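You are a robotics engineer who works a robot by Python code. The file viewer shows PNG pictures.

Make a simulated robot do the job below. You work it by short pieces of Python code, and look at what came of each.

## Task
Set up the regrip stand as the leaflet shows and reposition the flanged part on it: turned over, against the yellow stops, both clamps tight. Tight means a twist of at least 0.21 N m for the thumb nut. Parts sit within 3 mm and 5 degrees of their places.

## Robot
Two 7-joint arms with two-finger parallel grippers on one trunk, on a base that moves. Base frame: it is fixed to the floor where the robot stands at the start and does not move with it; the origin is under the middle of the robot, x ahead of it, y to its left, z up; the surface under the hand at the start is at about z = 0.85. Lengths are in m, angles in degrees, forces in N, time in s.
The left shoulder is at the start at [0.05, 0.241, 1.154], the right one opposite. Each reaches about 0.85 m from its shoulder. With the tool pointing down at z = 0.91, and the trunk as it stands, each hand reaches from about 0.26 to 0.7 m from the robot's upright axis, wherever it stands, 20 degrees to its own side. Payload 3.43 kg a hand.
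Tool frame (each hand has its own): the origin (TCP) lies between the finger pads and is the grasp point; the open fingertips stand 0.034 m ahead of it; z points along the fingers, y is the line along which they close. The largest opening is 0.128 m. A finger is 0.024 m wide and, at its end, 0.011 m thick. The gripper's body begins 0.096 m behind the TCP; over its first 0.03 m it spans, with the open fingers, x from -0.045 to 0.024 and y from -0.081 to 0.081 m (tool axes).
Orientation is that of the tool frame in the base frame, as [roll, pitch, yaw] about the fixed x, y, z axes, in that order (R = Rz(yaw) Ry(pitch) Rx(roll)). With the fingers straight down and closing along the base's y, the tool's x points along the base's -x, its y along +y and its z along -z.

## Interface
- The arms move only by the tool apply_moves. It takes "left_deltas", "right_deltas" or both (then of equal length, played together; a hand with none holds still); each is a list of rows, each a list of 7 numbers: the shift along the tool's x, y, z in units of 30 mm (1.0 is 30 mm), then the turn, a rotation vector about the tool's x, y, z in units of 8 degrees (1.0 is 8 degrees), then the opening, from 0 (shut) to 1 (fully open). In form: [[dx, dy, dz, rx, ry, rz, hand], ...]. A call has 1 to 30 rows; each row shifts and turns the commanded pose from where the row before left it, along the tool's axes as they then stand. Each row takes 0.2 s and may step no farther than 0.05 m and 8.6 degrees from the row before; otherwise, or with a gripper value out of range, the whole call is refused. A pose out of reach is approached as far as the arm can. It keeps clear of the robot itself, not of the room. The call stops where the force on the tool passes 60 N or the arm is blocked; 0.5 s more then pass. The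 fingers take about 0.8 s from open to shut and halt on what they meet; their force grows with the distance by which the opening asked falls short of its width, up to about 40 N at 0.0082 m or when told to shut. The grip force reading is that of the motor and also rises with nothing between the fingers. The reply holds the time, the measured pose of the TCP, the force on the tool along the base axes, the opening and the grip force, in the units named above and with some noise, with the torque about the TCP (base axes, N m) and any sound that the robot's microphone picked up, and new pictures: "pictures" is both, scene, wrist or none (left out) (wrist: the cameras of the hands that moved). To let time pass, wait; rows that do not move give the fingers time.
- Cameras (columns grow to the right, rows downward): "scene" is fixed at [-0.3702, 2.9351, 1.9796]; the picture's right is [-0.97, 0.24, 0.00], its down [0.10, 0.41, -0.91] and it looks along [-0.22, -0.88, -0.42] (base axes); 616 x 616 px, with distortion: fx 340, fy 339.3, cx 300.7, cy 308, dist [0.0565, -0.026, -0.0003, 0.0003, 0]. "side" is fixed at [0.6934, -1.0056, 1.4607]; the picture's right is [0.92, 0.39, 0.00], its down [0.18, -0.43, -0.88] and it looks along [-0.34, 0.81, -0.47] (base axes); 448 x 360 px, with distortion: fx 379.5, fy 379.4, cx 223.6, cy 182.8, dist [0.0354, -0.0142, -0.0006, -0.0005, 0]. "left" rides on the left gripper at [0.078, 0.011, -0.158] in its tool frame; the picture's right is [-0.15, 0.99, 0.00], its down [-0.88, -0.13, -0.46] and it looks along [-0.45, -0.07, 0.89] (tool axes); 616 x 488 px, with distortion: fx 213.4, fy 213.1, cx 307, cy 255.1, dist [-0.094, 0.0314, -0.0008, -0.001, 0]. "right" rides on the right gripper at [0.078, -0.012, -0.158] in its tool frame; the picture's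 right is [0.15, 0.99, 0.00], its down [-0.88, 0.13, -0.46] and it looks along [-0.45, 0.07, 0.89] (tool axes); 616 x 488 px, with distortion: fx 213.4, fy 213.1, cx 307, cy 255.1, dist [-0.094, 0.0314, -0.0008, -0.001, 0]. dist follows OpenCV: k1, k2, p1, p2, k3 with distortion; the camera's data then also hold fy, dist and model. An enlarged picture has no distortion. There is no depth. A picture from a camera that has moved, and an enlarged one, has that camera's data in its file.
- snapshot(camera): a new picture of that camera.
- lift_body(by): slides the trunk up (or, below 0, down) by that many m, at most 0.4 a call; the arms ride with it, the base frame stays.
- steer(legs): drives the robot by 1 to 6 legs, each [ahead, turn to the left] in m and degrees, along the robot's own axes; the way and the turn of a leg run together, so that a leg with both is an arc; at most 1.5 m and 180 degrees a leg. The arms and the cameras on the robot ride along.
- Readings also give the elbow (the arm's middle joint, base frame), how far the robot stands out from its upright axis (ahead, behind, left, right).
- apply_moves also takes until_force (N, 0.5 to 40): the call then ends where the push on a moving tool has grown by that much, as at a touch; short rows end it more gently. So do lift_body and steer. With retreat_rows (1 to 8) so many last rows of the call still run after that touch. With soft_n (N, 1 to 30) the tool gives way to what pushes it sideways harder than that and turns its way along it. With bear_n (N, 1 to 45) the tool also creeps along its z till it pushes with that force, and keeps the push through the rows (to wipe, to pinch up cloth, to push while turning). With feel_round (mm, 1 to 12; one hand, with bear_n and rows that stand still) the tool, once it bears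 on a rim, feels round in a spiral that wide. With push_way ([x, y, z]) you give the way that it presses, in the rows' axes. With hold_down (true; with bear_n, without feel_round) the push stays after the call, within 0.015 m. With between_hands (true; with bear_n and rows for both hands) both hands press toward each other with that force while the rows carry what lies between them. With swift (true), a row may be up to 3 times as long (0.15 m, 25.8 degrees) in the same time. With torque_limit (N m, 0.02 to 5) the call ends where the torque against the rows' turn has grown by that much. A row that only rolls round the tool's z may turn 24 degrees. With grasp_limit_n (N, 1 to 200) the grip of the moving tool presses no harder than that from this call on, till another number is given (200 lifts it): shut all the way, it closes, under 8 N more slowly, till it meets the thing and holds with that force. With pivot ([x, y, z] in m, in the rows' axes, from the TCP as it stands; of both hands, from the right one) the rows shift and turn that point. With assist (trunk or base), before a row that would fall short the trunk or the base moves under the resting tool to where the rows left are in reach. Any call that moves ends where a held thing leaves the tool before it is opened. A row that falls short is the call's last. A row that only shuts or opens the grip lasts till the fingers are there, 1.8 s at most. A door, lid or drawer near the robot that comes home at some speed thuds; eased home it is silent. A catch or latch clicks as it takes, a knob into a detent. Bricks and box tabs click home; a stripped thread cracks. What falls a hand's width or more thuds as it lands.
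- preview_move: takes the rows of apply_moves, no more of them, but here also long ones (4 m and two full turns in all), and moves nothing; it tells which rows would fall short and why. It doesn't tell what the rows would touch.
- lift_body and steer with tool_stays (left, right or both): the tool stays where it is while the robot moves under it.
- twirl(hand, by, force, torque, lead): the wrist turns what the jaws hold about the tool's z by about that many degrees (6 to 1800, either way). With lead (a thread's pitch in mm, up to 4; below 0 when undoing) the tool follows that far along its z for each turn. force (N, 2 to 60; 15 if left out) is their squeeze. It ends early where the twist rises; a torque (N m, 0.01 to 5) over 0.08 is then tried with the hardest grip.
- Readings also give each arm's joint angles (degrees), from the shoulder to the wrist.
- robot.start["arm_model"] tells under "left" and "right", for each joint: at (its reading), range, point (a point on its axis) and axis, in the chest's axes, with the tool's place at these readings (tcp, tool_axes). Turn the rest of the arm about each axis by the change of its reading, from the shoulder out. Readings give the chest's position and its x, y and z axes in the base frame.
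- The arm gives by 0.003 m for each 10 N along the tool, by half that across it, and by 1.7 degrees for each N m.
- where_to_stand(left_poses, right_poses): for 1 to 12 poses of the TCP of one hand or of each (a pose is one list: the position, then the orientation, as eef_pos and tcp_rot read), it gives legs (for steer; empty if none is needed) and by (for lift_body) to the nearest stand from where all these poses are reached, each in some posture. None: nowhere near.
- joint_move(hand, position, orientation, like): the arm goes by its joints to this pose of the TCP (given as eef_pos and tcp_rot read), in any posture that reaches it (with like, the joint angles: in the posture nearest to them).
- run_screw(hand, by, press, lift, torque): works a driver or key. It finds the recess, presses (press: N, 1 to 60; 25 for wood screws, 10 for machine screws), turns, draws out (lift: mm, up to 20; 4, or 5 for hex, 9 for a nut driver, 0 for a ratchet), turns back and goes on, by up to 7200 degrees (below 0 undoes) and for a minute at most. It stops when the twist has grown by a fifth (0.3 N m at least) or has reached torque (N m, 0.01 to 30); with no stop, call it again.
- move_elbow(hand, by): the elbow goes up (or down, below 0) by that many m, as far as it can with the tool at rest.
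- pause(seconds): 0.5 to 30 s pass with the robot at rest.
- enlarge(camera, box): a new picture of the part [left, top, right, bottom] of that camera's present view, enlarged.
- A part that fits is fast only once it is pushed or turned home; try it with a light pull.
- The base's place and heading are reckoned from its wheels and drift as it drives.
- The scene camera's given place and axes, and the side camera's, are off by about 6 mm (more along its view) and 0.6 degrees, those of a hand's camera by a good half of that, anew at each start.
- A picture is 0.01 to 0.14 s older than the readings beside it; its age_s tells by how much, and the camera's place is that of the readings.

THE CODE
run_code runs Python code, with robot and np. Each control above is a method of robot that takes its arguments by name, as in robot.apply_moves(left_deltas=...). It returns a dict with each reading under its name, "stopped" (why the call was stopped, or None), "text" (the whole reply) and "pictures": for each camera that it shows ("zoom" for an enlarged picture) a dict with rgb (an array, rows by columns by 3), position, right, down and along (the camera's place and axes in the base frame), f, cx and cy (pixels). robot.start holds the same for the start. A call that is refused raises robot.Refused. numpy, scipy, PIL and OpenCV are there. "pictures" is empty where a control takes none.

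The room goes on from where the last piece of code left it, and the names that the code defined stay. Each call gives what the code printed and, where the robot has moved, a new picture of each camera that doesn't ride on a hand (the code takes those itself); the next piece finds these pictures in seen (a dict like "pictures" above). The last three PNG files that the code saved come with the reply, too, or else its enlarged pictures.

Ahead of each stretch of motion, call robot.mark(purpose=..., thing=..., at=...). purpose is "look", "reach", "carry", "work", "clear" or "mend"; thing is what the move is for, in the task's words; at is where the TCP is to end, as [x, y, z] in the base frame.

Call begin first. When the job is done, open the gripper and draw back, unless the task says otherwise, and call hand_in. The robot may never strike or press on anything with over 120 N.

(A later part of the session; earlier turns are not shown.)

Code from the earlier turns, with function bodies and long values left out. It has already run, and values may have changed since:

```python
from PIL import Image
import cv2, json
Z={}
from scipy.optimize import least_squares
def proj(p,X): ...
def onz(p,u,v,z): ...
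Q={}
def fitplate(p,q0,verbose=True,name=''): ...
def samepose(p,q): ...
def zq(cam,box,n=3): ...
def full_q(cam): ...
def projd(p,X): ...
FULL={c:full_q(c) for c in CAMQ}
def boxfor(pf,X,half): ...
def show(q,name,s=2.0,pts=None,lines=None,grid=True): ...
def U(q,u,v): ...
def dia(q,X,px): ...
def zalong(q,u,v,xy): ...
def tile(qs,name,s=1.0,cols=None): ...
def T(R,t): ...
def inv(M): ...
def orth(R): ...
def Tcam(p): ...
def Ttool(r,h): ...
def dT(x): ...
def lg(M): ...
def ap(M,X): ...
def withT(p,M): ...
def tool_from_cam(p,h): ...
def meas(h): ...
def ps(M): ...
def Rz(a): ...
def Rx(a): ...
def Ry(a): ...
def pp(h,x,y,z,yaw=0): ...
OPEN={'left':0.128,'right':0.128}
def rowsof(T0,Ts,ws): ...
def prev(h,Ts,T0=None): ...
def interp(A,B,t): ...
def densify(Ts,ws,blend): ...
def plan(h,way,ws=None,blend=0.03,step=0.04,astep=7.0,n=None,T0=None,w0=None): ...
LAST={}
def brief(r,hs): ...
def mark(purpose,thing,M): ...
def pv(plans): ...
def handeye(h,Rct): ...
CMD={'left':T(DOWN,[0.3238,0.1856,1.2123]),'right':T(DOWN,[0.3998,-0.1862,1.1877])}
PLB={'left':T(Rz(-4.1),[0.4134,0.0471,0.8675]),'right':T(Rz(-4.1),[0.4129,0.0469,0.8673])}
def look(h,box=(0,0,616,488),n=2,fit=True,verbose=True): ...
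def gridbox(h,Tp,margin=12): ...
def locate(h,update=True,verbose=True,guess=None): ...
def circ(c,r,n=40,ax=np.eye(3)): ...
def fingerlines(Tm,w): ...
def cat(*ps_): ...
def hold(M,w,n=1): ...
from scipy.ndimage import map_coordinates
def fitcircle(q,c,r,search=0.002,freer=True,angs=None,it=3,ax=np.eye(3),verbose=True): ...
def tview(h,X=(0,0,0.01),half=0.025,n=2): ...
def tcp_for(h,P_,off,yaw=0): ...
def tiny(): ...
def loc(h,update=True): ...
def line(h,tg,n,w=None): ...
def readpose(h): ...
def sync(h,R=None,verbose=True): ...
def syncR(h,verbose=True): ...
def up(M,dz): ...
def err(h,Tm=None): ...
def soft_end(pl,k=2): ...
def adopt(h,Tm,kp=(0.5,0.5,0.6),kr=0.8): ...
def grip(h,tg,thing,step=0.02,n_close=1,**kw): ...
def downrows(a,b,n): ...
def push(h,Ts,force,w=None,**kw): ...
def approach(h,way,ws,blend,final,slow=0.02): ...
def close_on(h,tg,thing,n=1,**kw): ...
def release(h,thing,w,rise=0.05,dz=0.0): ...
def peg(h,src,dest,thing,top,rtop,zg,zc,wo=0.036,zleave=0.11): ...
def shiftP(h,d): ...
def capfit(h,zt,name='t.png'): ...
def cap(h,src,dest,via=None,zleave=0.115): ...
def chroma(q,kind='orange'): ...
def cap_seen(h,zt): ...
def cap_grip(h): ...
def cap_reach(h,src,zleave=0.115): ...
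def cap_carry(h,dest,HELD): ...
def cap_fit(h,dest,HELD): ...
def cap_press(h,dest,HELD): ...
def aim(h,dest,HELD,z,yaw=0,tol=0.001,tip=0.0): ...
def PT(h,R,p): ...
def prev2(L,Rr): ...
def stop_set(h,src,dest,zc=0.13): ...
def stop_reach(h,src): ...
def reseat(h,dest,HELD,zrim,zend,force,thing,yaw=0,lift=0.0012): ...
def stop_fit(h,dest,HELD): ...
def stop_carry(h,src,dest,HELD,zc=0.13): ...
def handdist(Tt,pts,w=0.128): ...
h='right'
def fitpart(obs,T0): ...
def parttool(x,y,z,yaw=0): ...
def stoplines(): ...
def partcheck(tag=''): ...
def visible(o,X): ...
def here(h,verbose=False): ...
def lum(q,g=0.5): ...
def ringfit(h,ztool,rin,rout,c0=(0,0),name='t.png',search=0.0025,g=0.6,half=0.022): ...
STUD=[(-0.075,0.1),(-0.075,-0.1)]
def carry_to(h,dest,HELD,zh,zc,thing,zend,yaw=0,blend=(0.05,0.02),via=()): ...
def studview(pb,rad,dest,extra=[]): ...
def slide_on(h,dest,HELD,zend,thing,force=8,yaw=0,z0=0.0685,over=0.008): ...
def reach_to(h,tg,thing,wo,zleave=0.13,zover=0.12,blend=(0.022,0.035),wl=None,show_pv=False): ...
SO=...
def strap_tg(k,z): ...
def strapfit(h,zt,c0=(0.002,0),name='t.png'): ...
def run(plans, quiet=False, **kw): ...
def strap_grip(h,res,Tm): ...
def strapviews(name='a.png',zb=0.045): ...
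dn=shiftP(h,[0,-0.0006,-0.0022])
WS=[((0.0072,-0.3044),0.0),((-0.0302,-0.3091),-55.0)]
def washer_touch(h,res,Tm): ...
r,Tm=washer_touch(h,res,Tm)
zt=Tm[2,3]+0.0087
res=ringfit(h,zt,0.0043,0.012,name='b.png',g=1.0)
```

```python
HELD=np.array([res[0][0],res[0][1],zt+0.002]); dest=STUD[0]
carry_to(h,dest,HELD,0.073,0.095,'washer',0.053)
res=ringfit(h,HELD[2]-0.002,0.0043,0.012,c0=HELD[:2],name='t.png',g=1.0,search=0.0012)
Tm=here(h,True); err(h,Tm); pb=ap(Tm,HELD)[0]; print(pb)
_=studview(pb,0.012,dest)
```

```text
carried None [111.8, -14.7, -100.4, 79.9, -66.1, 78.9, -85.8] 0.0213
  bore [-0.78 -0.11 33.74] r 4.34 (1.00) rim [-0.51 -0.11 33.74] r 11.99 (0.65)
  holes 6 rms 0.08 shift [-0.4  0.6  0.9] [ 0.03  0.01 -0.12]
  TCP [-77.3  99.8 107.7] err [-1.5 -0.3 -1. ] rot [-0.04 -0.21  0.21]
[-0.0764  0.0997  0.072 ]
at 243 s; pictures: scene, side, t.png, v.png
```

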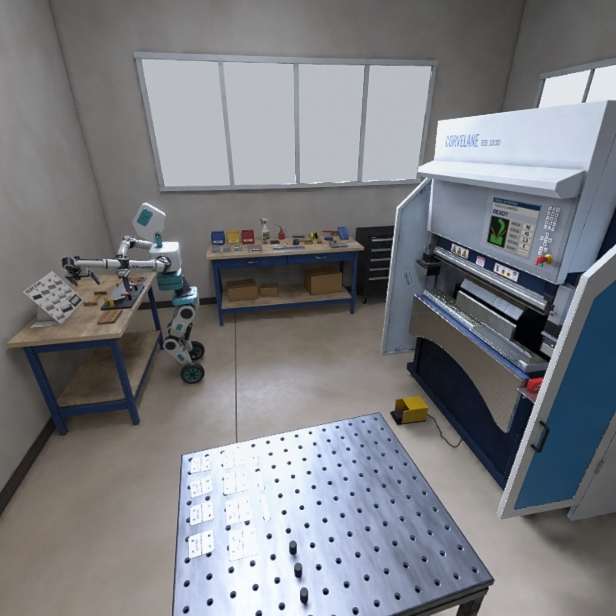

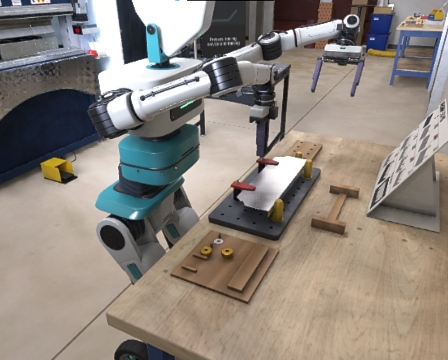

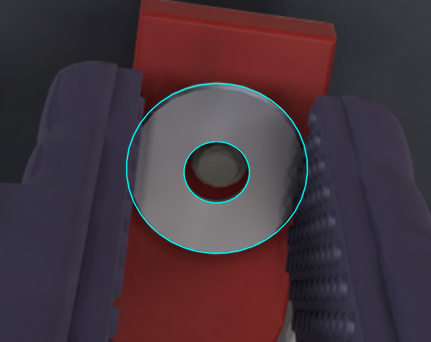

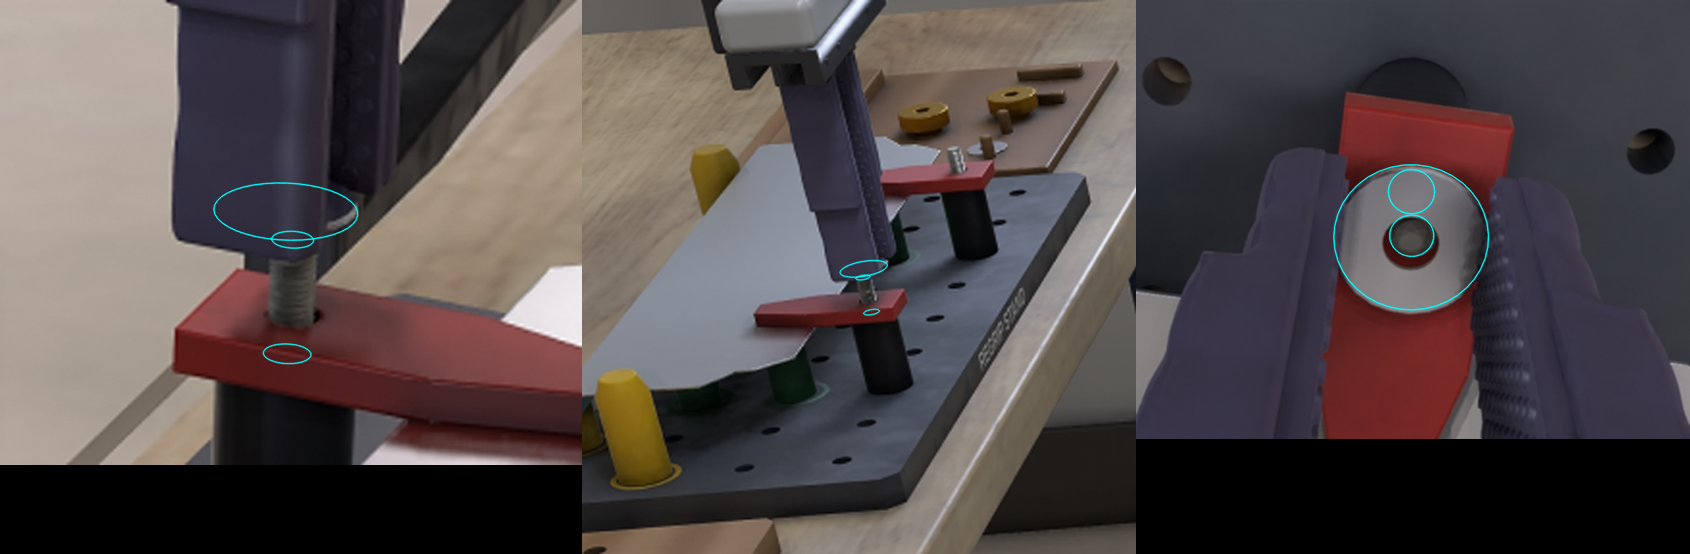

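```python
def washer_on(h,dest,HELD,yaw=0):
    assert aim(h,dest,HELD,0.0695,yaw=yaw,tol=0.0007)
    r,Tm=push(h,downrows(tcp_for(h,[*dest,0.068],HELD,yaw),tcp_for(h,[*dest,0.0548],HELD,yaw),4),3.5)
    b=ap(Tm,HELD)[0]; print('  bottom',np.round(b*1000,1))
    res=ringfit(h,HELD[2]-0.002,0.0043,0.012,c0=HELD[:2],name='t.png',g=1.0,search=0.0012)
    assert b[2]<0.060 and abs(res[3][0]-HELD[0])<0.001
    release(h,'washer',0.032)
washer_on(h,dest,HELD)
```

```text
aim err mm [-1.4 -0.3] tip z 72.0
  aim err mm [ 0.6 -0. ] tip z 68.7
  push: ran out F [0.4, 0.9, 0.0] TCP [-76.3 100.7  89.2] {}
  bottom [-75.4 100.6  53.4]
  bore [-0.76 -0.13 33.74] r 4.35 (0.74) rim [-0.62 -0.01 33.74] r 11.88 (0.65)
  open 0.0321 [0.7, 0.0, 0.6]
at 246 s; pictures: scene, side, t.png
```

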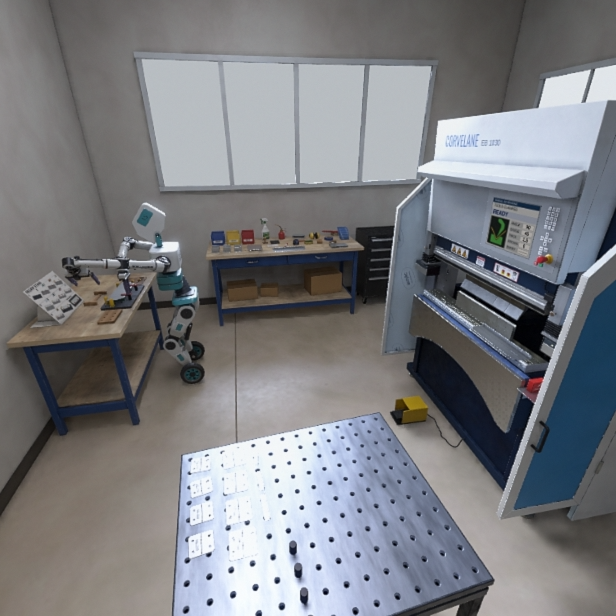

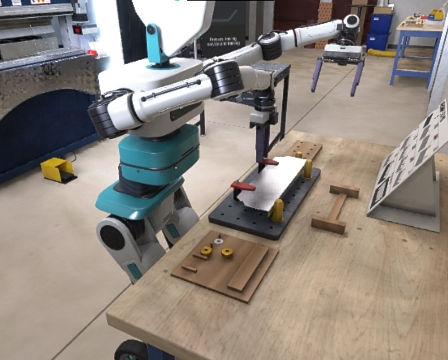

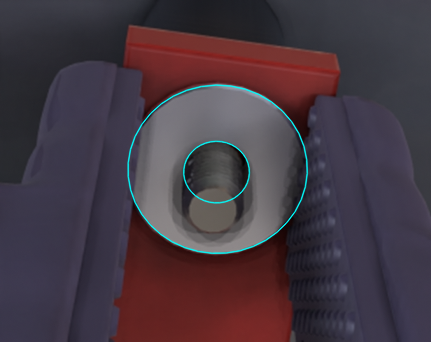

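```python
reach_to(h,pp(h,*WS[1][0],0.032,WS[1][1]),'washer',0.032,zleave=0.135,zover=0.125,show_pv=True)
Tm=err(h); print(LAST['r']['right_grip_width'],LAST['n']); zt=Tm[2,3]+0.0087
res=ringfit(h,zt,0.0043,0.012,name='b.png',g=1.0,half=0.034); print(ap(Tm,res[0]))
```

```text
18 every row is in reach
  reached None [117.2, 59.8, -125.2, 126.5, -85.7, 73.4, -59.0] [-0.5, 0.0, 0.9] []
  TCP [ -30.8 -307.9   31.6] err [-0.6  1.2 -0.4] rot [-0.24 -0.05 -0.06]
0.0321 5
  bore [-1.78 -0.05 40.25] r 4.33 (1.00) rim [-1.55 -0.13 40.25] r 11.89 (0.92)
[[-0.0298 -0.3096 -0.0087]]
at 249 s; pictures: scene, side, b.png
```

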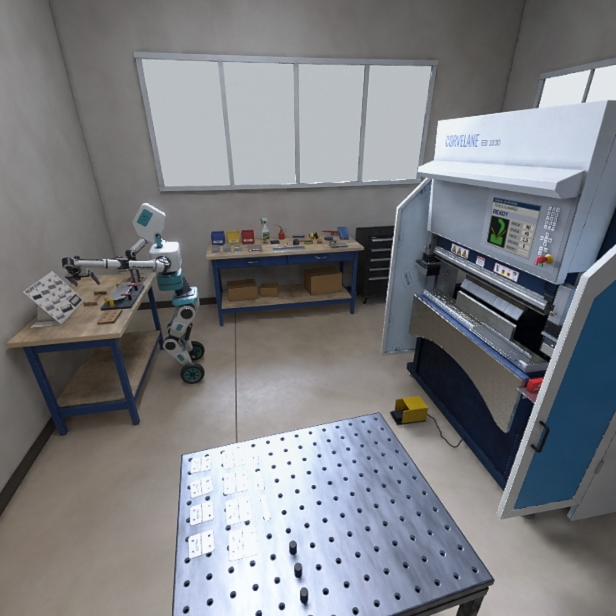

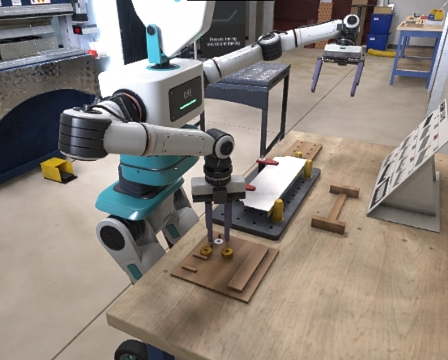

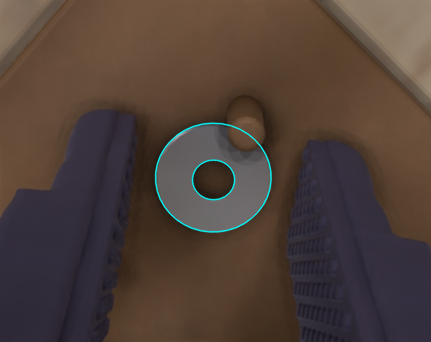

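```python
r,Tm=washer_touch(h,res,Tm)
zt=Tm[2,3]+0.0087
res=ringfit(h,zt,0.0043,0.012,name='b.png',g=1.0)
assert 0.019<r['right_grip_width']<0.0245 and res[2]>0.7
HELD=np.array([res[0][0],res[0][1],zt+0.002]); dest=STUD[1]; yaw=-55
mark('carry','washer',tcp_for(h,[*dest,0.053],HELD,yaw))
a=shiftP(h,[0.0007,-0.002,0.004]); b_=shiftP(h,[0.0015,-0.004,0.03]); top=tcp_for(h,[*dest,0.092],HELD,yaw)
c_=b_.copy(); c_[2,3]=top[2,3]
pl=approach(h,[b_,c_,top],[0,0,0],[0.005,0.045,0.02],tcp_for(h,[*dest,0.073],HELD,yaw),slow=0.012)
r=run({h:cat(hold(a,0,1),pl)},quiet=True); print(r['stopped'],r['right_grip_width'])
res=ringfit(h,HELD[2]-0.002,0.0043,0.012,c0=HELD[:2],name='t.png',g=1.0,search=0.0012)
assert res[2]>0.6 and abs(res[0][0]-HELD[0])<0.0005
Tm=here(h,True)
washer_on(h,dest,HELD,yaw)
```

```text
TCP [ -29.2 -309.3   24.9] err [ 0.4  0.7 -0.1] rot [-0.19 -0.14 -0.03]
  F [0.6, -0.7, 2.9]
t=251.5 stopped=None
  right pos [0.3627, -0.2587, 0.892] rot [-179.9, 0.2, 120.9] F [0.7, 0.5, 2.6] Tq [0.03, 0.05, -0.02] w 0.0212 gf 39.9
  left_mean force: [0.05, -0.28, 0.16]
  right_mean force: [0.09, -0.4, 2.68]
  right joints allow a turn about the tool's z of: [230.0, -110.0]
0, -110.0]
trunk travel left (down, up): [-0.326, 0.075]
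robot x, y, heading: [-0.0005, -0.002, -0.1]
stands out: [0.607, 0.28, 0.618, 0.572]
chest position: [0.0007, 0.0001, 1.1527]
chest axes: [[1.0, 0.0, 0.0002], [0.0, 1.0, -0.0001], [-0.0002, 0.0001, 1.0]]
[-0.0291 -0.3092  0.0249] [179.98   0.23 124.98]
  bore [-2.49 -0.04 33.61] r 4.35 (1.00) rim [-2.3  -0.17 33.61] r 11.88 (0.75)
None 0.0212
  bore [-2.53 -0.08 33.61] r 4.34 (0.88) rim [-2.26 -0.22 33.61] r 12.02 (0.69)
  holes 4 rms 0.05 shift [0.6 0.4 0.1] [-0.07  0.07 -0.07]
  aim err mm [ 1.  -0.4] tip z 72.6
  aim err mm [-0.1  0.1] tip z 69.5
  push: ran out F [0.2, -0.3, 0.6] TCP [-76.5 -98.   90.6] {}
  bottom [ -75.1 -100.2   55. ]
  bore [-2.64  0.01 33.61] r 4.44 (0.69) rim [-2.3   0.06 33.61] r 11.88 (0.60)
  open 0.0324 [-0.1, 0.0, 0.1]
at 258 s; pictures: scene, side, b.png, t.png
```

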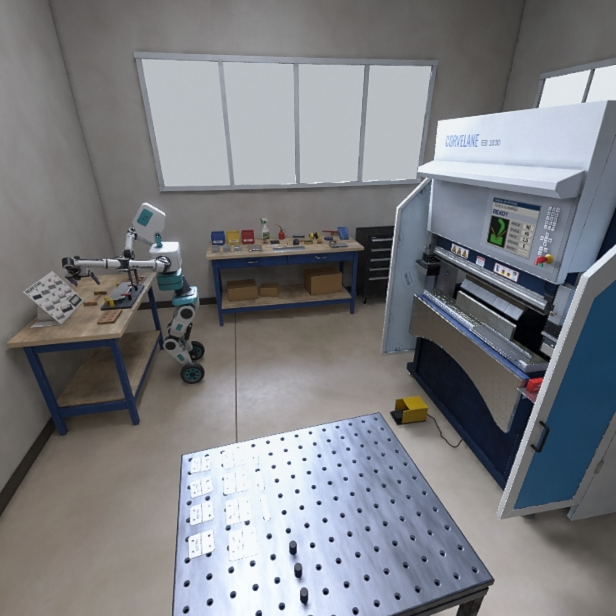

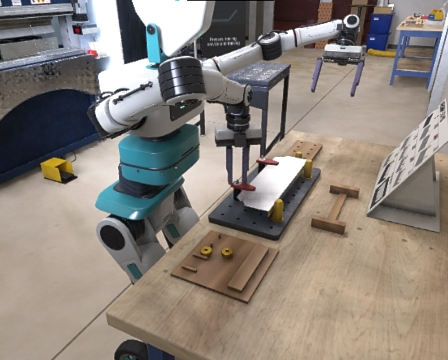

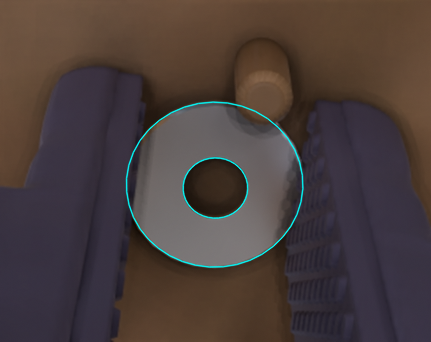

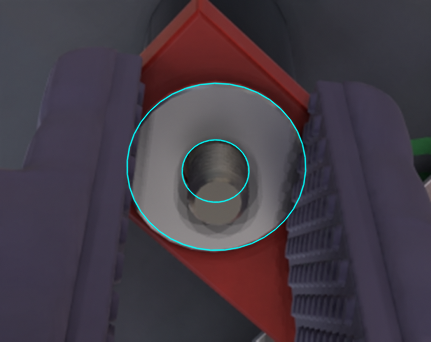

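```python
NU=[(-0.0333,-0.3709),(0.0159,-0.3515)]
A=zq('side',boxfor(FULL['side'],[-0.008,-0.36,0.0],0.036)); 
Ls=[circ([*n,0.005],0.015) for n in NU]+[circ([*n,-0.005],0.015) for n in NU]+[circ([*n,-0.0105],0.008) for n in NU]
show(lum(A,0.7),'a.png',2.2,lines=Ls)
B=zq('scene',boxfor(FULL['scene'],[-0.008,-0.36,0.0],0.04)); show(lum(B,0.7),'b.png',1.3)
Tm=here(h)
def flats(q,c,z=0.0035):
    qc=chroma(q,'yellow'); im=qc['rgb'][...,0]; a=np.radians(np.arange(0,360,1.5)); rs=np.linspace(0.0125,0.0175,101); out=[]
    for t in a:
        uv=proj(q,np.c_[c[0]+rs*np.cos(t),c[1]+rs*np.sin(t),np.full(101,z)]); v=map_coordinates(im,[uv[:,1],uv[:,0]],order=1,mode='nearest'); out.append(rs[np.argmin(np.gradient(v))])
    out=np.array(out); res={}
    for n in (10,12,14,16):
        e=out-np.convolve(np.r_[out[-10:],out,out[:10]],np.ones(21)/21,'valid'); zc=(np.clip(e,-4e-4,4e-4)*np.exp(1j*n*a)).mean(); res[n]=(round(abs(zc)*1e6),round(np.degrees(np.angle(zc))/n,1))
    return res
r0=samepose(Z['r_tray'],Q['r_plate'])
for n in NU: print(flats(r0,n))
```

```text
{10: (20, np.float64(16.7)), 12: (90, np.float64(-0.1)), 14: (27, np.float64(-10.6)), 16: (25, np.float64(-10.1))}
{10: (28, np.float64(15.6)), 12: (25, np.float64(0.1)), 14: (42, np.float64(-3.4)), 16: (26, np.float64(-8.9))}
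at 258 s; pictures: a.png, b.png
```

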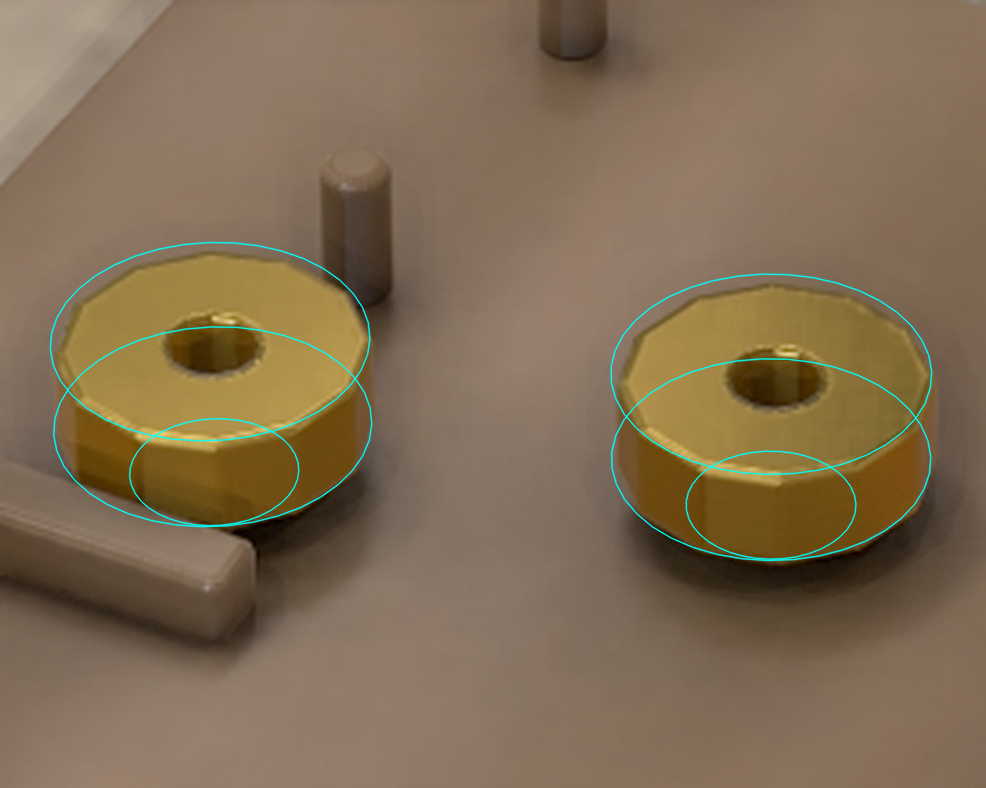

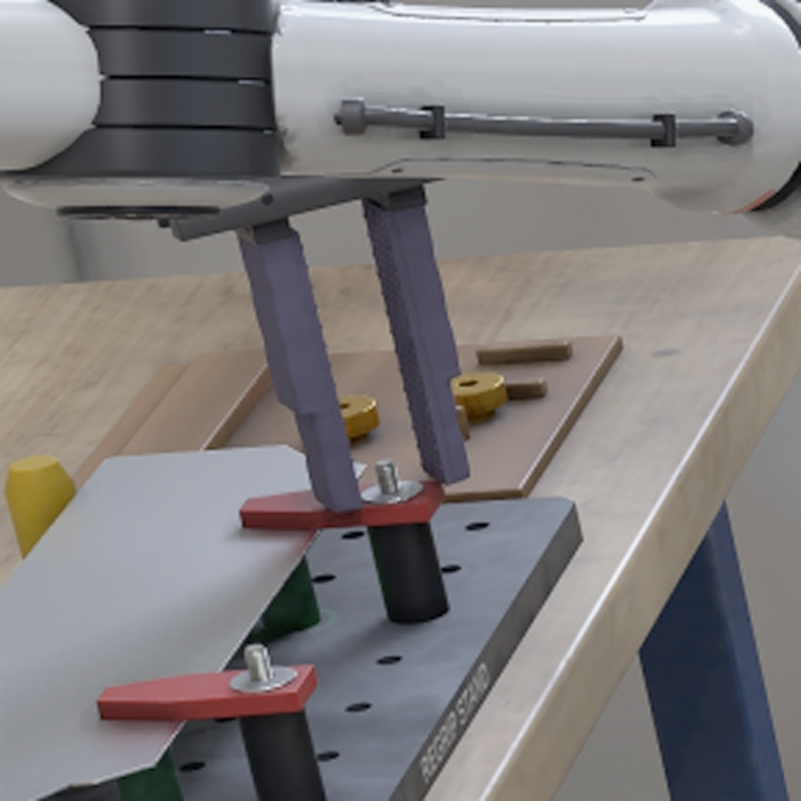

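```python
reach_to(h,pp(h,*NU[0],0.040,-75),'thumb nut',0.040,zleave=0.125,zover=0.115,wl=0.032,show_pv=True)
Tm=err(h); print(LAST['r']['right_grip_width'],LAST['n']); zt=Tm[2,3]-0.005
def nutfit(h,zt,c0=(0,0),name='t.png'):
    q=tview(h,(0,0,zt),half=0.026,n=3); qc=chroma(q,'yellow')
    c,r1,i1=fitcircle(q,[c0[0],c0[1],zt],0.0044,search=0.002,verbose=False)
    c1,_,j1=fitcircle(qc,[c[0],c[1],zt+0.001],0.01475,search=0.0015,freer=False,angs=np.arange(110,251,3),verbose=False)
    c2,_,j2=fitcircle(qc,[c[0],c[1],zt+0.0095],0.01475,search=0.0015,freer=False,angs=np.arange(-60,61,3),verbose=False)
    print('  bore',np.round(c*1000,2),'r %.2f (%.2f)'%(r1*1000,i1),'far rim',np.round(c1*1000,2)[:2],'%.2f'%j1,'near rim',np.round(c2*1000,2)[:2],'%.2f'%j2)
    show(q,name,0.9,lines=[circ(c,r1),circ(c1,0.01475),circ(c2,0.01475)]); return c,r1,i1,(c1+c2)/2
res=nutfit(h,zt,name='a.png'); print(ap(Tm,res[0]))
```

```text
14 every row is in reach
  reached None [118.9, 73.4, -124.3, 126.5, -87.5, 80.0, -50.6] [-0.1, 0.4, 0.4] []
  TCP [ -36.1 -369.4   40.1] err [-2.8  1.5  0.1] rot [-0.03 -0.22  0.04]
0.0401 0
  bore [ 0.01  0.59 35.11] r 2.63 (0.61) far rim [-1.55  0.49] 0.55 near rim [-2.2   0.41] 0.76
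[[-0.0354 -0.3693  0.005 ]]
at 261 s; pictures: scene, side, a.png
```

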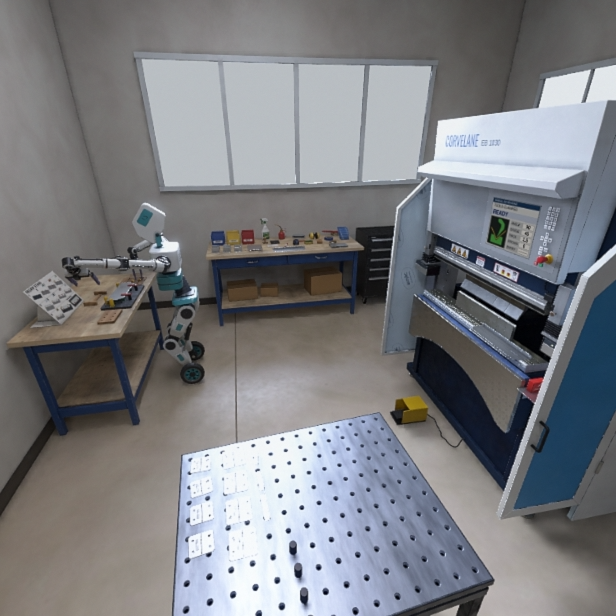

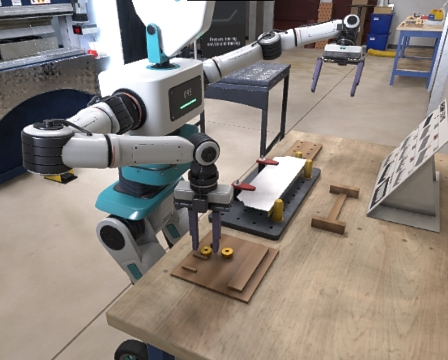

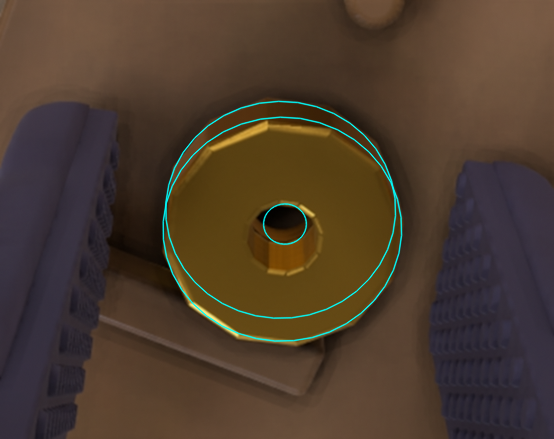

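```python
def nutmodel(q,x,y,ph,zt,R=0.015):
    a=np.radians(ph+np.arange(12)*30); ring=np.c_[x+R*np.cos(a),y+R*np.sin(a),np.zeros(12)]
    uv=proj(q,np.vstack([ring+[0,0,zt+0.0008],ring+[0,0,zt+0.0094]])).astype(np.float32)
    return cv2.convexHull(uv)
def nutfit(h,zt,name='t.png'):
    q=tview(h,(0,0,zt),half=0.026,n=3); im=chroma(q,'yellow')['rgb'][...,0]
    u0=proj(q,[0,0,zt])[0].astype(int); rr_=int(0.009*q['f']/0.2)
    fg=np.median([im[u0[1]+dy,u0[0]+dx] for dx,dy in [(rr_,0),(-rr_,0),(0,rr_),(0,-rr_)]]); thr=fg-0.33*(fg-130)
    m=cv2.morphologyEx((im>thr).astype(np.uint8),cv2.MORPH_OPEN,np.ones((7,7),np.uint8))
    cs=max(cv2.findContours(m,cv2.RETR_EXTERNAL,cv2.CHAIN_APPROX_NONE)[0],key=cv2.contourArea)[::3,0].astype(float)
    c0=onz(q,*cs.mean(0),zt+0.005); best=None
    for ph in (0,10,20):
        def f(x):
            hull=nutmodel(q,x[0]/1000,x[1]/1000,x[2],zt,x[3]/1000); return np.array([cv2.pointPolygonTest(hull,(float(u),float(v)),True) for u,v in cs])
        s=least_squares(f,[c0[0]*1000,c0[1]*1000,ph+30,15.0],loss='cauchy',f_scale=1.0,diff_step=None,jac=lambda x:np.stack([(f(x+d)-f(x-d))/(2*d.sum()) for d in np.diag([0.03,0.03,0.3,0.03])],1))
        if best is None or s.cost<best.cost: best=s
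    x=best.x; inl=(abs(best.fun)<2).mean(); print('  nut',np.round(x[:2],2),'phase %.1f R %.2f inliers %.2f'%(x[2]%30,x[3],inl))
    im2=q['rgb'].copy(); cv2.polylines(im2,[np.round(nutmodel(q,x[0]/1000,x[1]/1000,x[2],zt,x[3]/1000)).astype(np.int32)],True,(0,255,255),1,cv2.LINE_AA)
    cv2.polylines(im2,[np.round(proj(q,circ([x[0]/1000,x[1]/1000,zt],0.0044))).astype(np.int32)],True,(0,255,255),1,cv2.LINE_AA)
    Image.fromarray(cv2.resize(im2,None,fx=0.8,fy=0.8)).save(name); return np.array([x[0]/1000,x[1]/1000,zt]),inl,x[2]%30
c,inl,ph=nutfit(h,zt,'a.png')
assert inl>0.5
def nut_centre(h,c,Tm,z):
    d=Tm[:3,:3]@np.array([c[0],c[1],0]); zc=(inv(PLB[h])@CMD[h])[2,3]
    tg=shiftP(h,[0.75*d[0],0.75*d[1],z-(0.7*Tm[2,3]+0.3*zc)])
    r=run({h:line(h,tg,2)},quiet=True); Tm=err(h); print('  F',r[h+'_force']); return Tm
Tm=nut_centre(h,c,Tm,0.0338)
c,inl,ph=nutfit(h,Tm[2,3]-0.005,'b.png')
```

```text
nut [-1.89  0.61] phase 14.2 R 14.84 inliers 0.57
  TCP [ -34.8 -370.4   35.1] err [-2.3  1.8  1.4] rot [-0.02 -0.17  0.1 ]
  F [0.5, 0.0, -0.1]
  nut [-0.99  0.48] phase 13.7 R 14.93 inliers 0.58
at 262 s; pictures: scene, side, a.png, b.png
```

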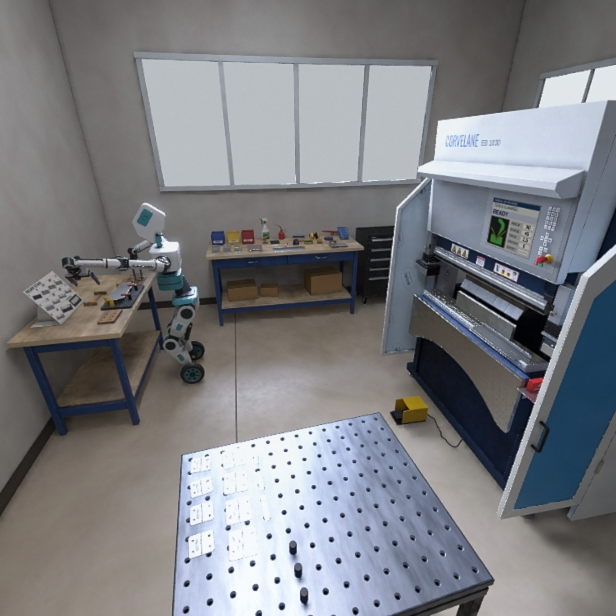

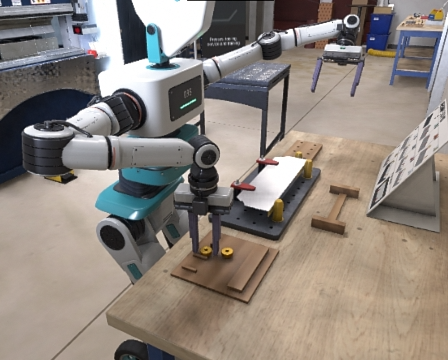

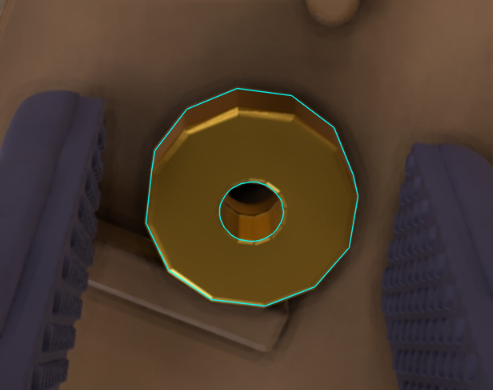

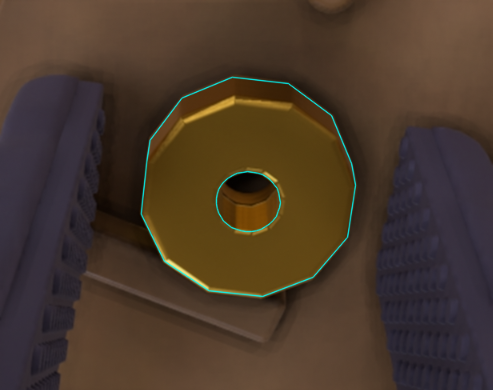

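```python
def nut_close(h,c,Tm,z):
    d=Tm[:3,:3]@np.array([c[0],c[1]*0.6,0]); tg=shiftP(h,[0.9*d[0],0.9*d[1],z-Tm[2,3]]); w=OPEN[h]
    r=run({h:([tg,tg,tg],[w,w,0.0])},quiet=True); print('  grip',r[h+'_grip_width'],r[h+'_force'])
    Tm=err(h); c,inl,ph=nutfit(h,Tm[2,3]-0.005)
    assert r[h+'_grip_width']>0.025
    return np.array([c[0],c[1],c[2]+0.015])
HELD=nut_close(h,c,Tm,0.0338); dest=STUD[1]; print(HELD)
yaw=0
carry_to(h,dest,HELD,0.073,0.092,'thumb nut',0.055,yaw=yaw)
c,inl,ph=nutfit(h,HELD[2]-0.015)
Tm=here(h,True); err(h,Tm); pb=ap(Tm,HELD)[0]; print(pb)
_=studview(pb,0.008,dest,extra=[circ(pb+[0,0,0.005],0.015),circ(pb+[0,0,0.015],0.015)])
```

```text
grip 0.0282 [-0.1, 0.9, -0.2]
  TCP [ -33.5 -372.4   33. ] err [-1.5  0.6  0.7] rot [-0.   -0.26  0.08]
  nut [ 1.34 -0.21] phase 14.7 R 14.80 inliers 0.52
[ 0.0013 -0.0002  0.043 ]
  carried None [115.1, 22.3, -101.6, 118.1, -70.2, 78.1, -84.4] 0.0281
  nut [ 0.01 -0.41] phase 12.8 R 13.82 inliers 0.52
  holes 6 rms 0.04 shift [ 0.  -0.2  1.3] [ 0.01 -0.   -0.1 ]
  TCP [-74.8 -98.3 116.3] err [-1.2  1.5  0.3] rot [ 0.02 -0.2  -0.13]
[-0.076  -0.0984  0.0733]
at 267 s; pictures: scene, side, t.png, v.png
```

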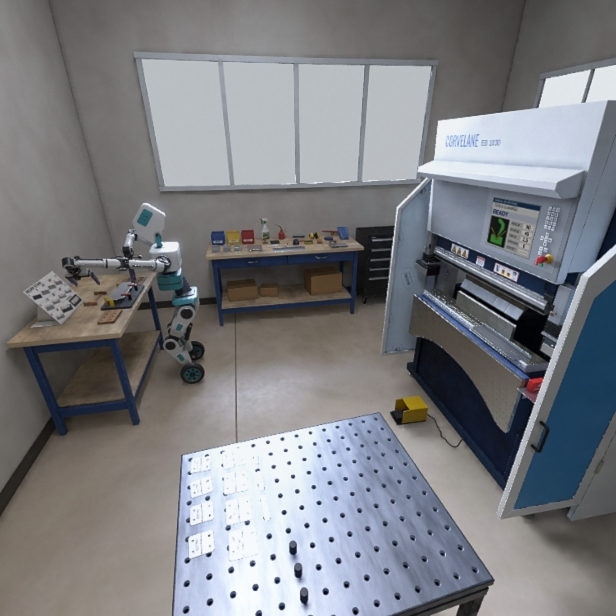

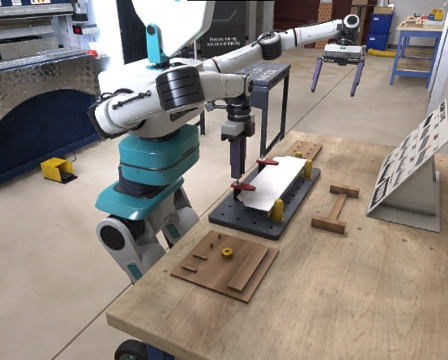

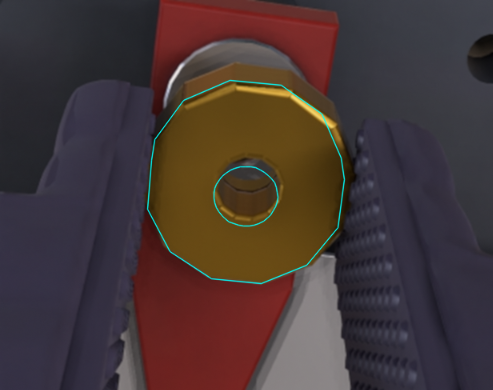

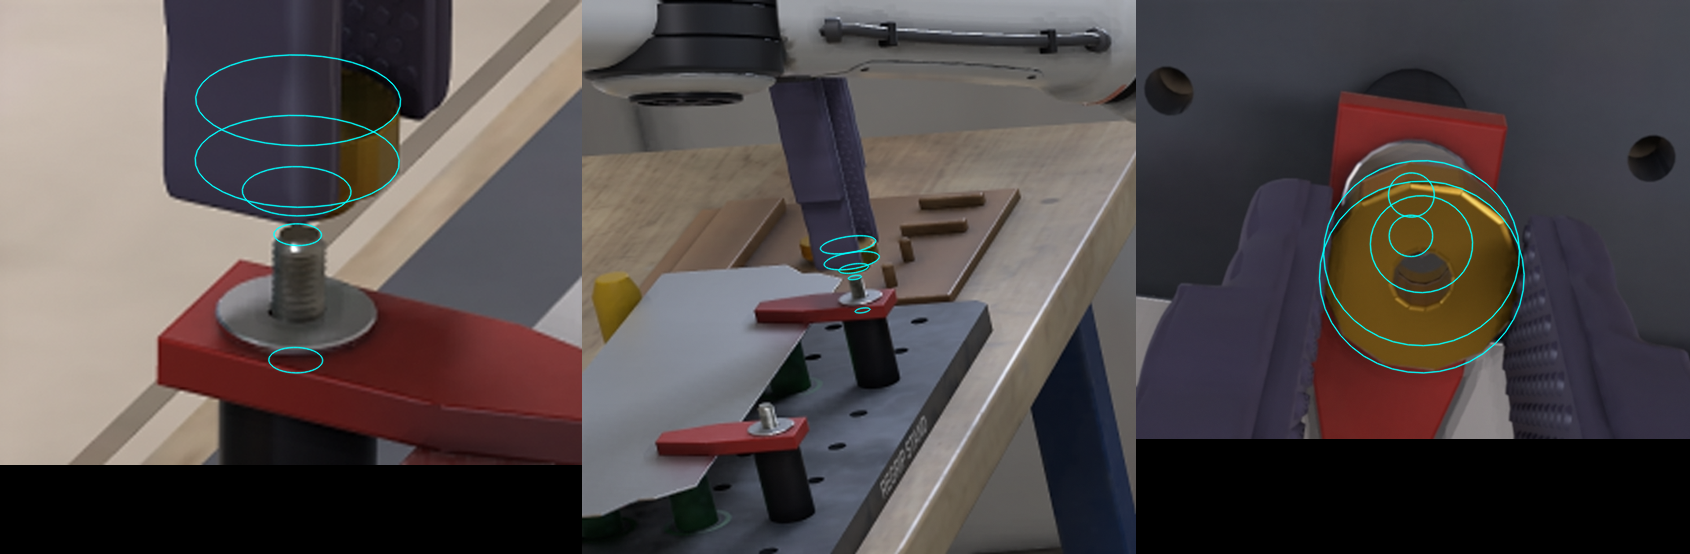

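```python
assert aim(h,dest,HELD,0.0695,tol=0.0006)
mark('work','thumb nut',tcp_for(h,[*dest,0.055],HELD))
r,Tm=push(h,downrows(tcp_for(h,[*dest,0.068],HELD),tcp_for(h,[*dest,0.056],HELD),5),4)
pb=ap(Tm,HELD)[0]; print(pb,ps(Tm)); print(r['text'][-330:])
_=studview(pb,0.008,dest,extra=[circ(pb+[0,0,0.005],0.015),circ(pb+[0,0,0.015],0.015)])
```

```text
aim err mm [-1.   1.6] tip z 73.3
  aim err mm [ 0.1 -0.1] tip z 69.7
  push: stopped in row 6 (right hand): the force on the tool changed F [-0.2, 0.2, -0.1] TCP [-73.9 -99.6 103.4] {}
[-0.075  -0.0997  0.0603] [-0.0739 -0.0996  0.1034] [179.91   0.23 179.91]
 [-0.0005, -0.002, -0.1]
stands out: [0.607, 0.28, 0.618, 0.4]
chest position: [-0.0003, 0.0006, 1.1531]
chest axes: [[1.0, 0.0, 0.0], [0.0, 1.0, 0.0], [0.0, 0.0, 1.0]]
stopped in row 6 (right hand): the force on the tool changed by as much as was asked; the commanded pose now lies on the row's line, as far along as the tool got
at 270 s; pictures: scene, side, v.png
```

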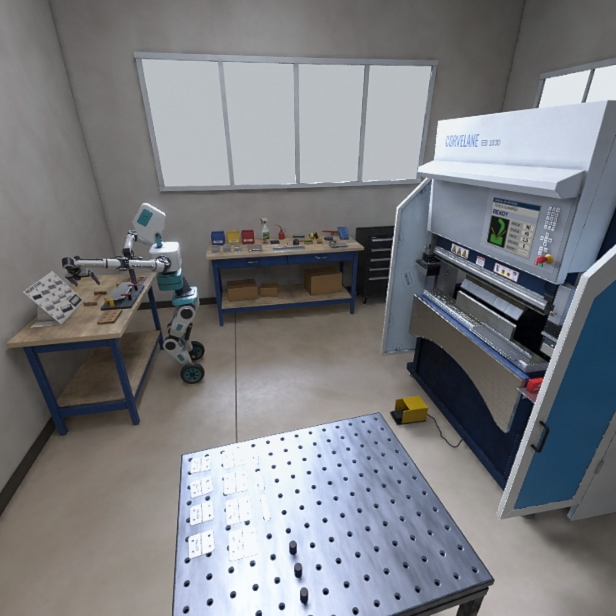

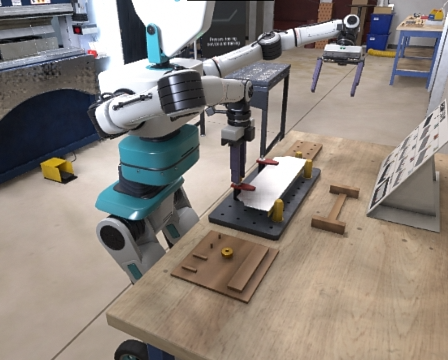

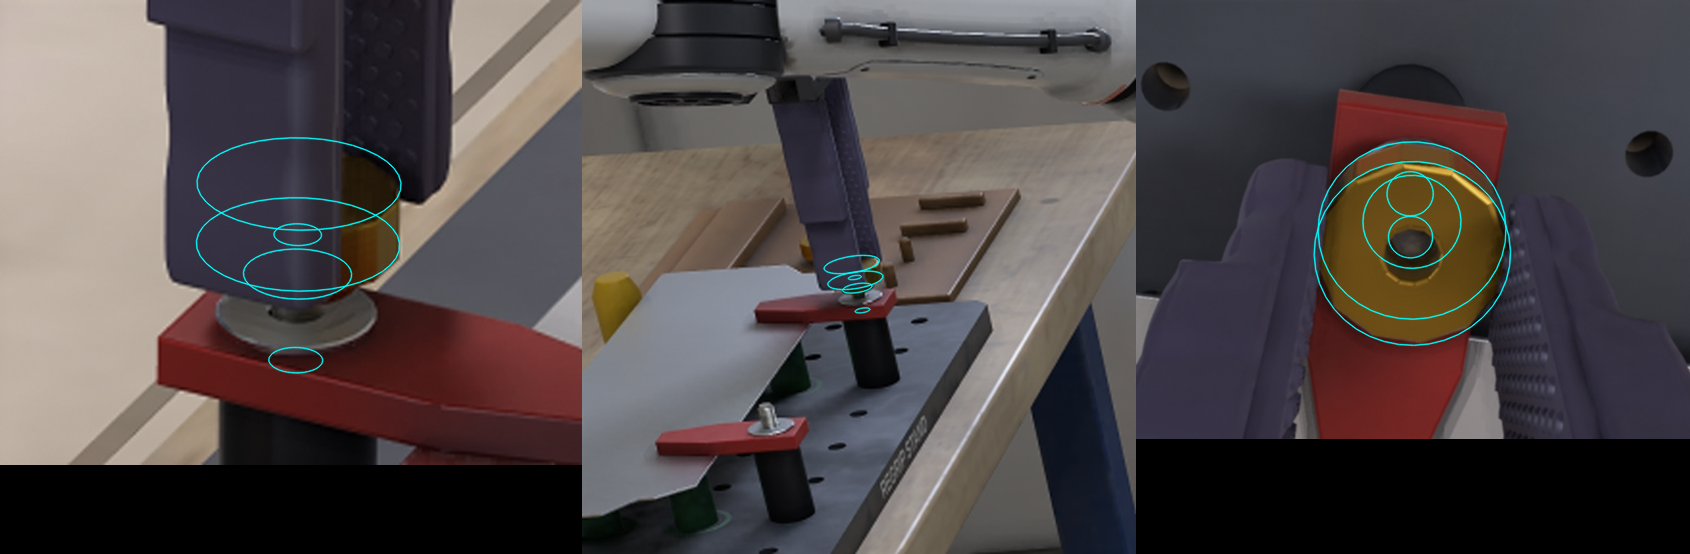

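```python
def start_thread(h,HELD,deg=180,n=9):
    rows=[[0,0,0,0,0,0,0.0]]+[[0,0,0,0,0,deg/n/8,0.0]]*n
    r=robot.apply_moves(**{h+'_deltas':rows},bear_n=3,pivot=[float(HELD[0]),float(HELD[1]),0.0]); LAST['r']=r; brief(r,[h])
    P_=T(np.eye(3),[HELD[0],HELD[1],0]); CMD[h]=CMD[h]@P_@T(Rz(deg),[0,0,0])@inv(P_)
    Tm=here(h,True); p=ap(PLB[h],Tm[:3,3])[0]; CMD[h][2,3]=p[2]-0.0003*r[h+'_force'][2]
    err(h,Tm); print('  nut bottom',np.round(ap(Tm,HELD)*1000,1),r[h+'_joint angles']); return r,Tm
print(prev(h,[CMD[h]@T(Rz(90),[0,0,0]),CMD[h]@T(Rz(179),[0,0,0])])['text'])
r,Tm=start_thread(h,HELD)
A=zq('side',boxfor(FULL['side'],[-0.06,-0.1,0.062],0.03)); show(lum(A,0.75),'a.png',1.6,lines=[np.array([-0.075,-0.1,0.053])+SO])
```

```text
every row is in reach
t=272.2 stopped=None
  right pos [0.3287, -0.0469, 0.9693] rot [-179.7, 0.1, -3.9] F [-3.0, 1.8, 3.0] Tq [-0.03, 0.04, 0.04] w 0.0272 gf 40.4
  right joints allow a turn about the tool's z of: [130.0, -270.0]
  holes 6 rms 0.07 shift [ 0.9 -0.4  1.1] [-0.03  0.02 -0.31]
  TCP [ -76.8 -100.6  102.8] err [-0.4 -0.4  0.9] rot [0.27 0.1  0.36]
  nut bottom [[ -75.5 -100.2   59.7]] [129.8, 16.8, -118.4, 119.1, -60.0, 61.4, 88.7]
at 272 s; pictures: scene, side, a.png
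```

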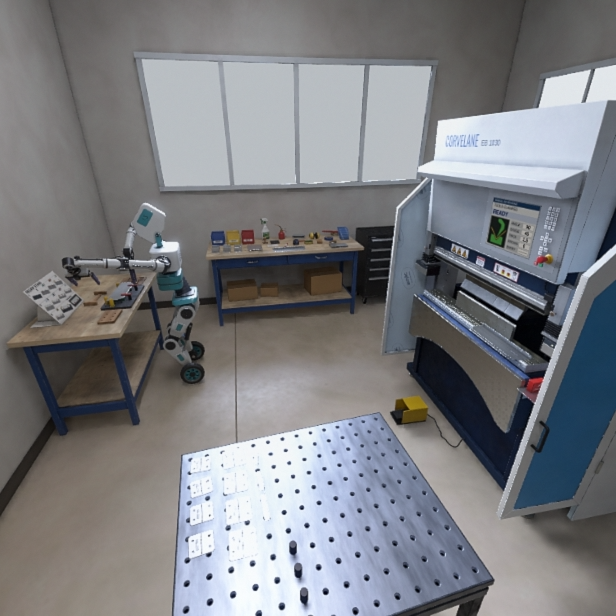

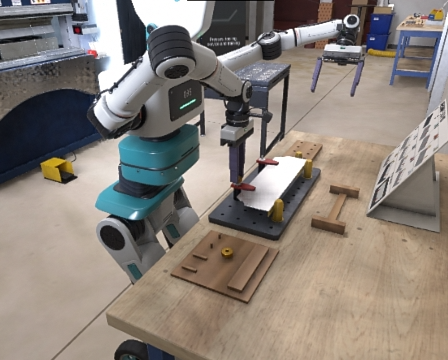

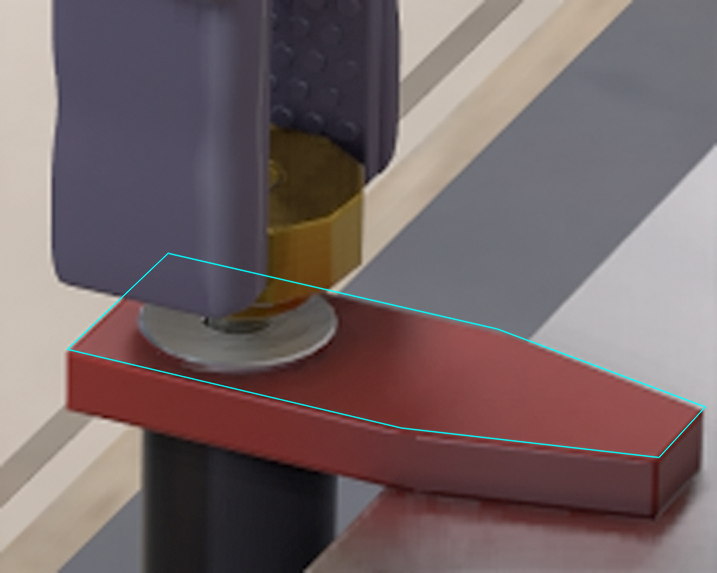

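```python
def swing_back(h,dest,Tm,dz=-0.0025,deg=-180,n=8):
    e=np.array(dest)-Tm[:2,3]; zc=(inv(PLB[h])@CMD[h])
    tgp=np.array([dest[0],dest[1],0.5*(Tm[2,3]+zc[2,3])+dz]); a=T(CMD[h][:3,:3],ap(PLB[h],tgp)[0])
    Ts=[CMD[h],a]+[a@T(Rz(deg*(k+1)/n),[0,0,0]) for k in range(n)]
    rows=rowsof(CMD[h],Ts,[0.038]*len(Ts))
    for k in range(2,len(rows)): rows[k][:5]=[0.0]*5
    r=robot.apply_moves(**{h+'_deltas':rows}); LAST['r']=r; CMD[h]=Ts[-1]; OPEN[h]=0.038; brief(r,[h])
    return err(h)
Tm=swing_back(h,dest,Tm)
c,inl,ph=nutfit(h,Tm[2,3]-0.0747); print(ap(Tm,c))
```

```text
t=275.5 stopped=None
  right pos [0.3307, -0.0477, 0.9666] rot [179.8, 0.1, 176.1] F [-0.2, 0.4, -0.5] Tq [0.01, -0.01, -0.01] w 0.0380 gf 0.1
  right joints allow a turn about the tool's z of: [310.0, -90.0]
  TCP [ -74.5 -100.6   99.8] err [ 0.5 -0.6  0. ] rot [ 0.2  -0.12  0.2 ]
  nut [0.43 0.57] phase 18.9 R 14.61 inliers 0.68
[[-0.0749 -0.0999  0.0747]]
at 276 s; pictures: scene, side, t.png
```

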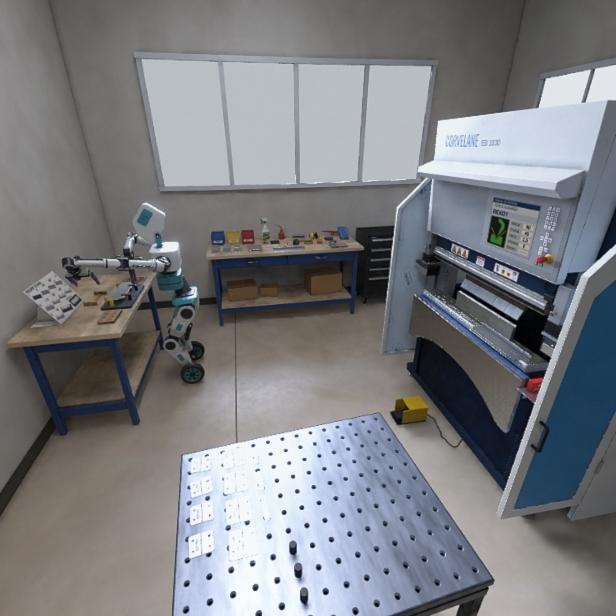

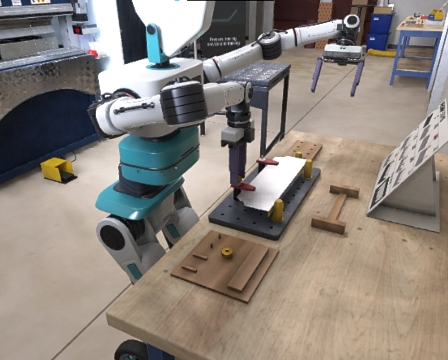

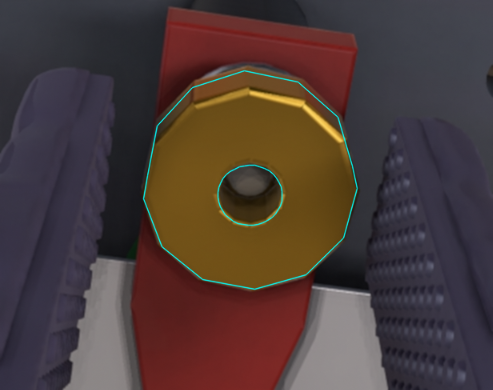

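```python
mark('work','thumb nut',up(CMD[h],-0.0047))
r=robot.twirl(hand=h,by=1800,force=15,torque=0.3,lead=1.25); LAST['r']=r; brief(r,[h]); print(r['right_joint angles'])
Tm=here(h,True); print(ps(Tm))
A=zq('side',boxfor(FULL['side'],[-0.06,-0.1,0.06],0.03)); show(lum(A,0.75),'a.png',1.6,lines=[np.array([-0.075,-0.1,0.053])+SO,circ([-0.075,-0.1,0.070],0.015)])
```

```text
t=341.5 stopped=None
  right pos [0.3315, -0.0471, 0.9639] rot [179.1, 0.5, -114.7] F [0.5, 0.4, -0.6] Tq [-0.04, 0.01, -0.01] w 0.0424 gf 0.0
  left_mean force: [-0.26, -0.38, -0.24]
  right_mean force: [-0.17, -0.04, -0.06]
  fingers rolled: 1190.0
  strokes: 7
[150.3, -0.8, -139.8, 118.8, -27.1, 40.4, 172.5]
  holes 4 rms 0.59 shift [-0.2  0.8  0.8] [ 0.06  0.44 -0.23]
[-0.0747 -0.0992  0.0969] [ 179.24    0.04 -110.51]
at 342 s; pictures: scene, side, a.png
```

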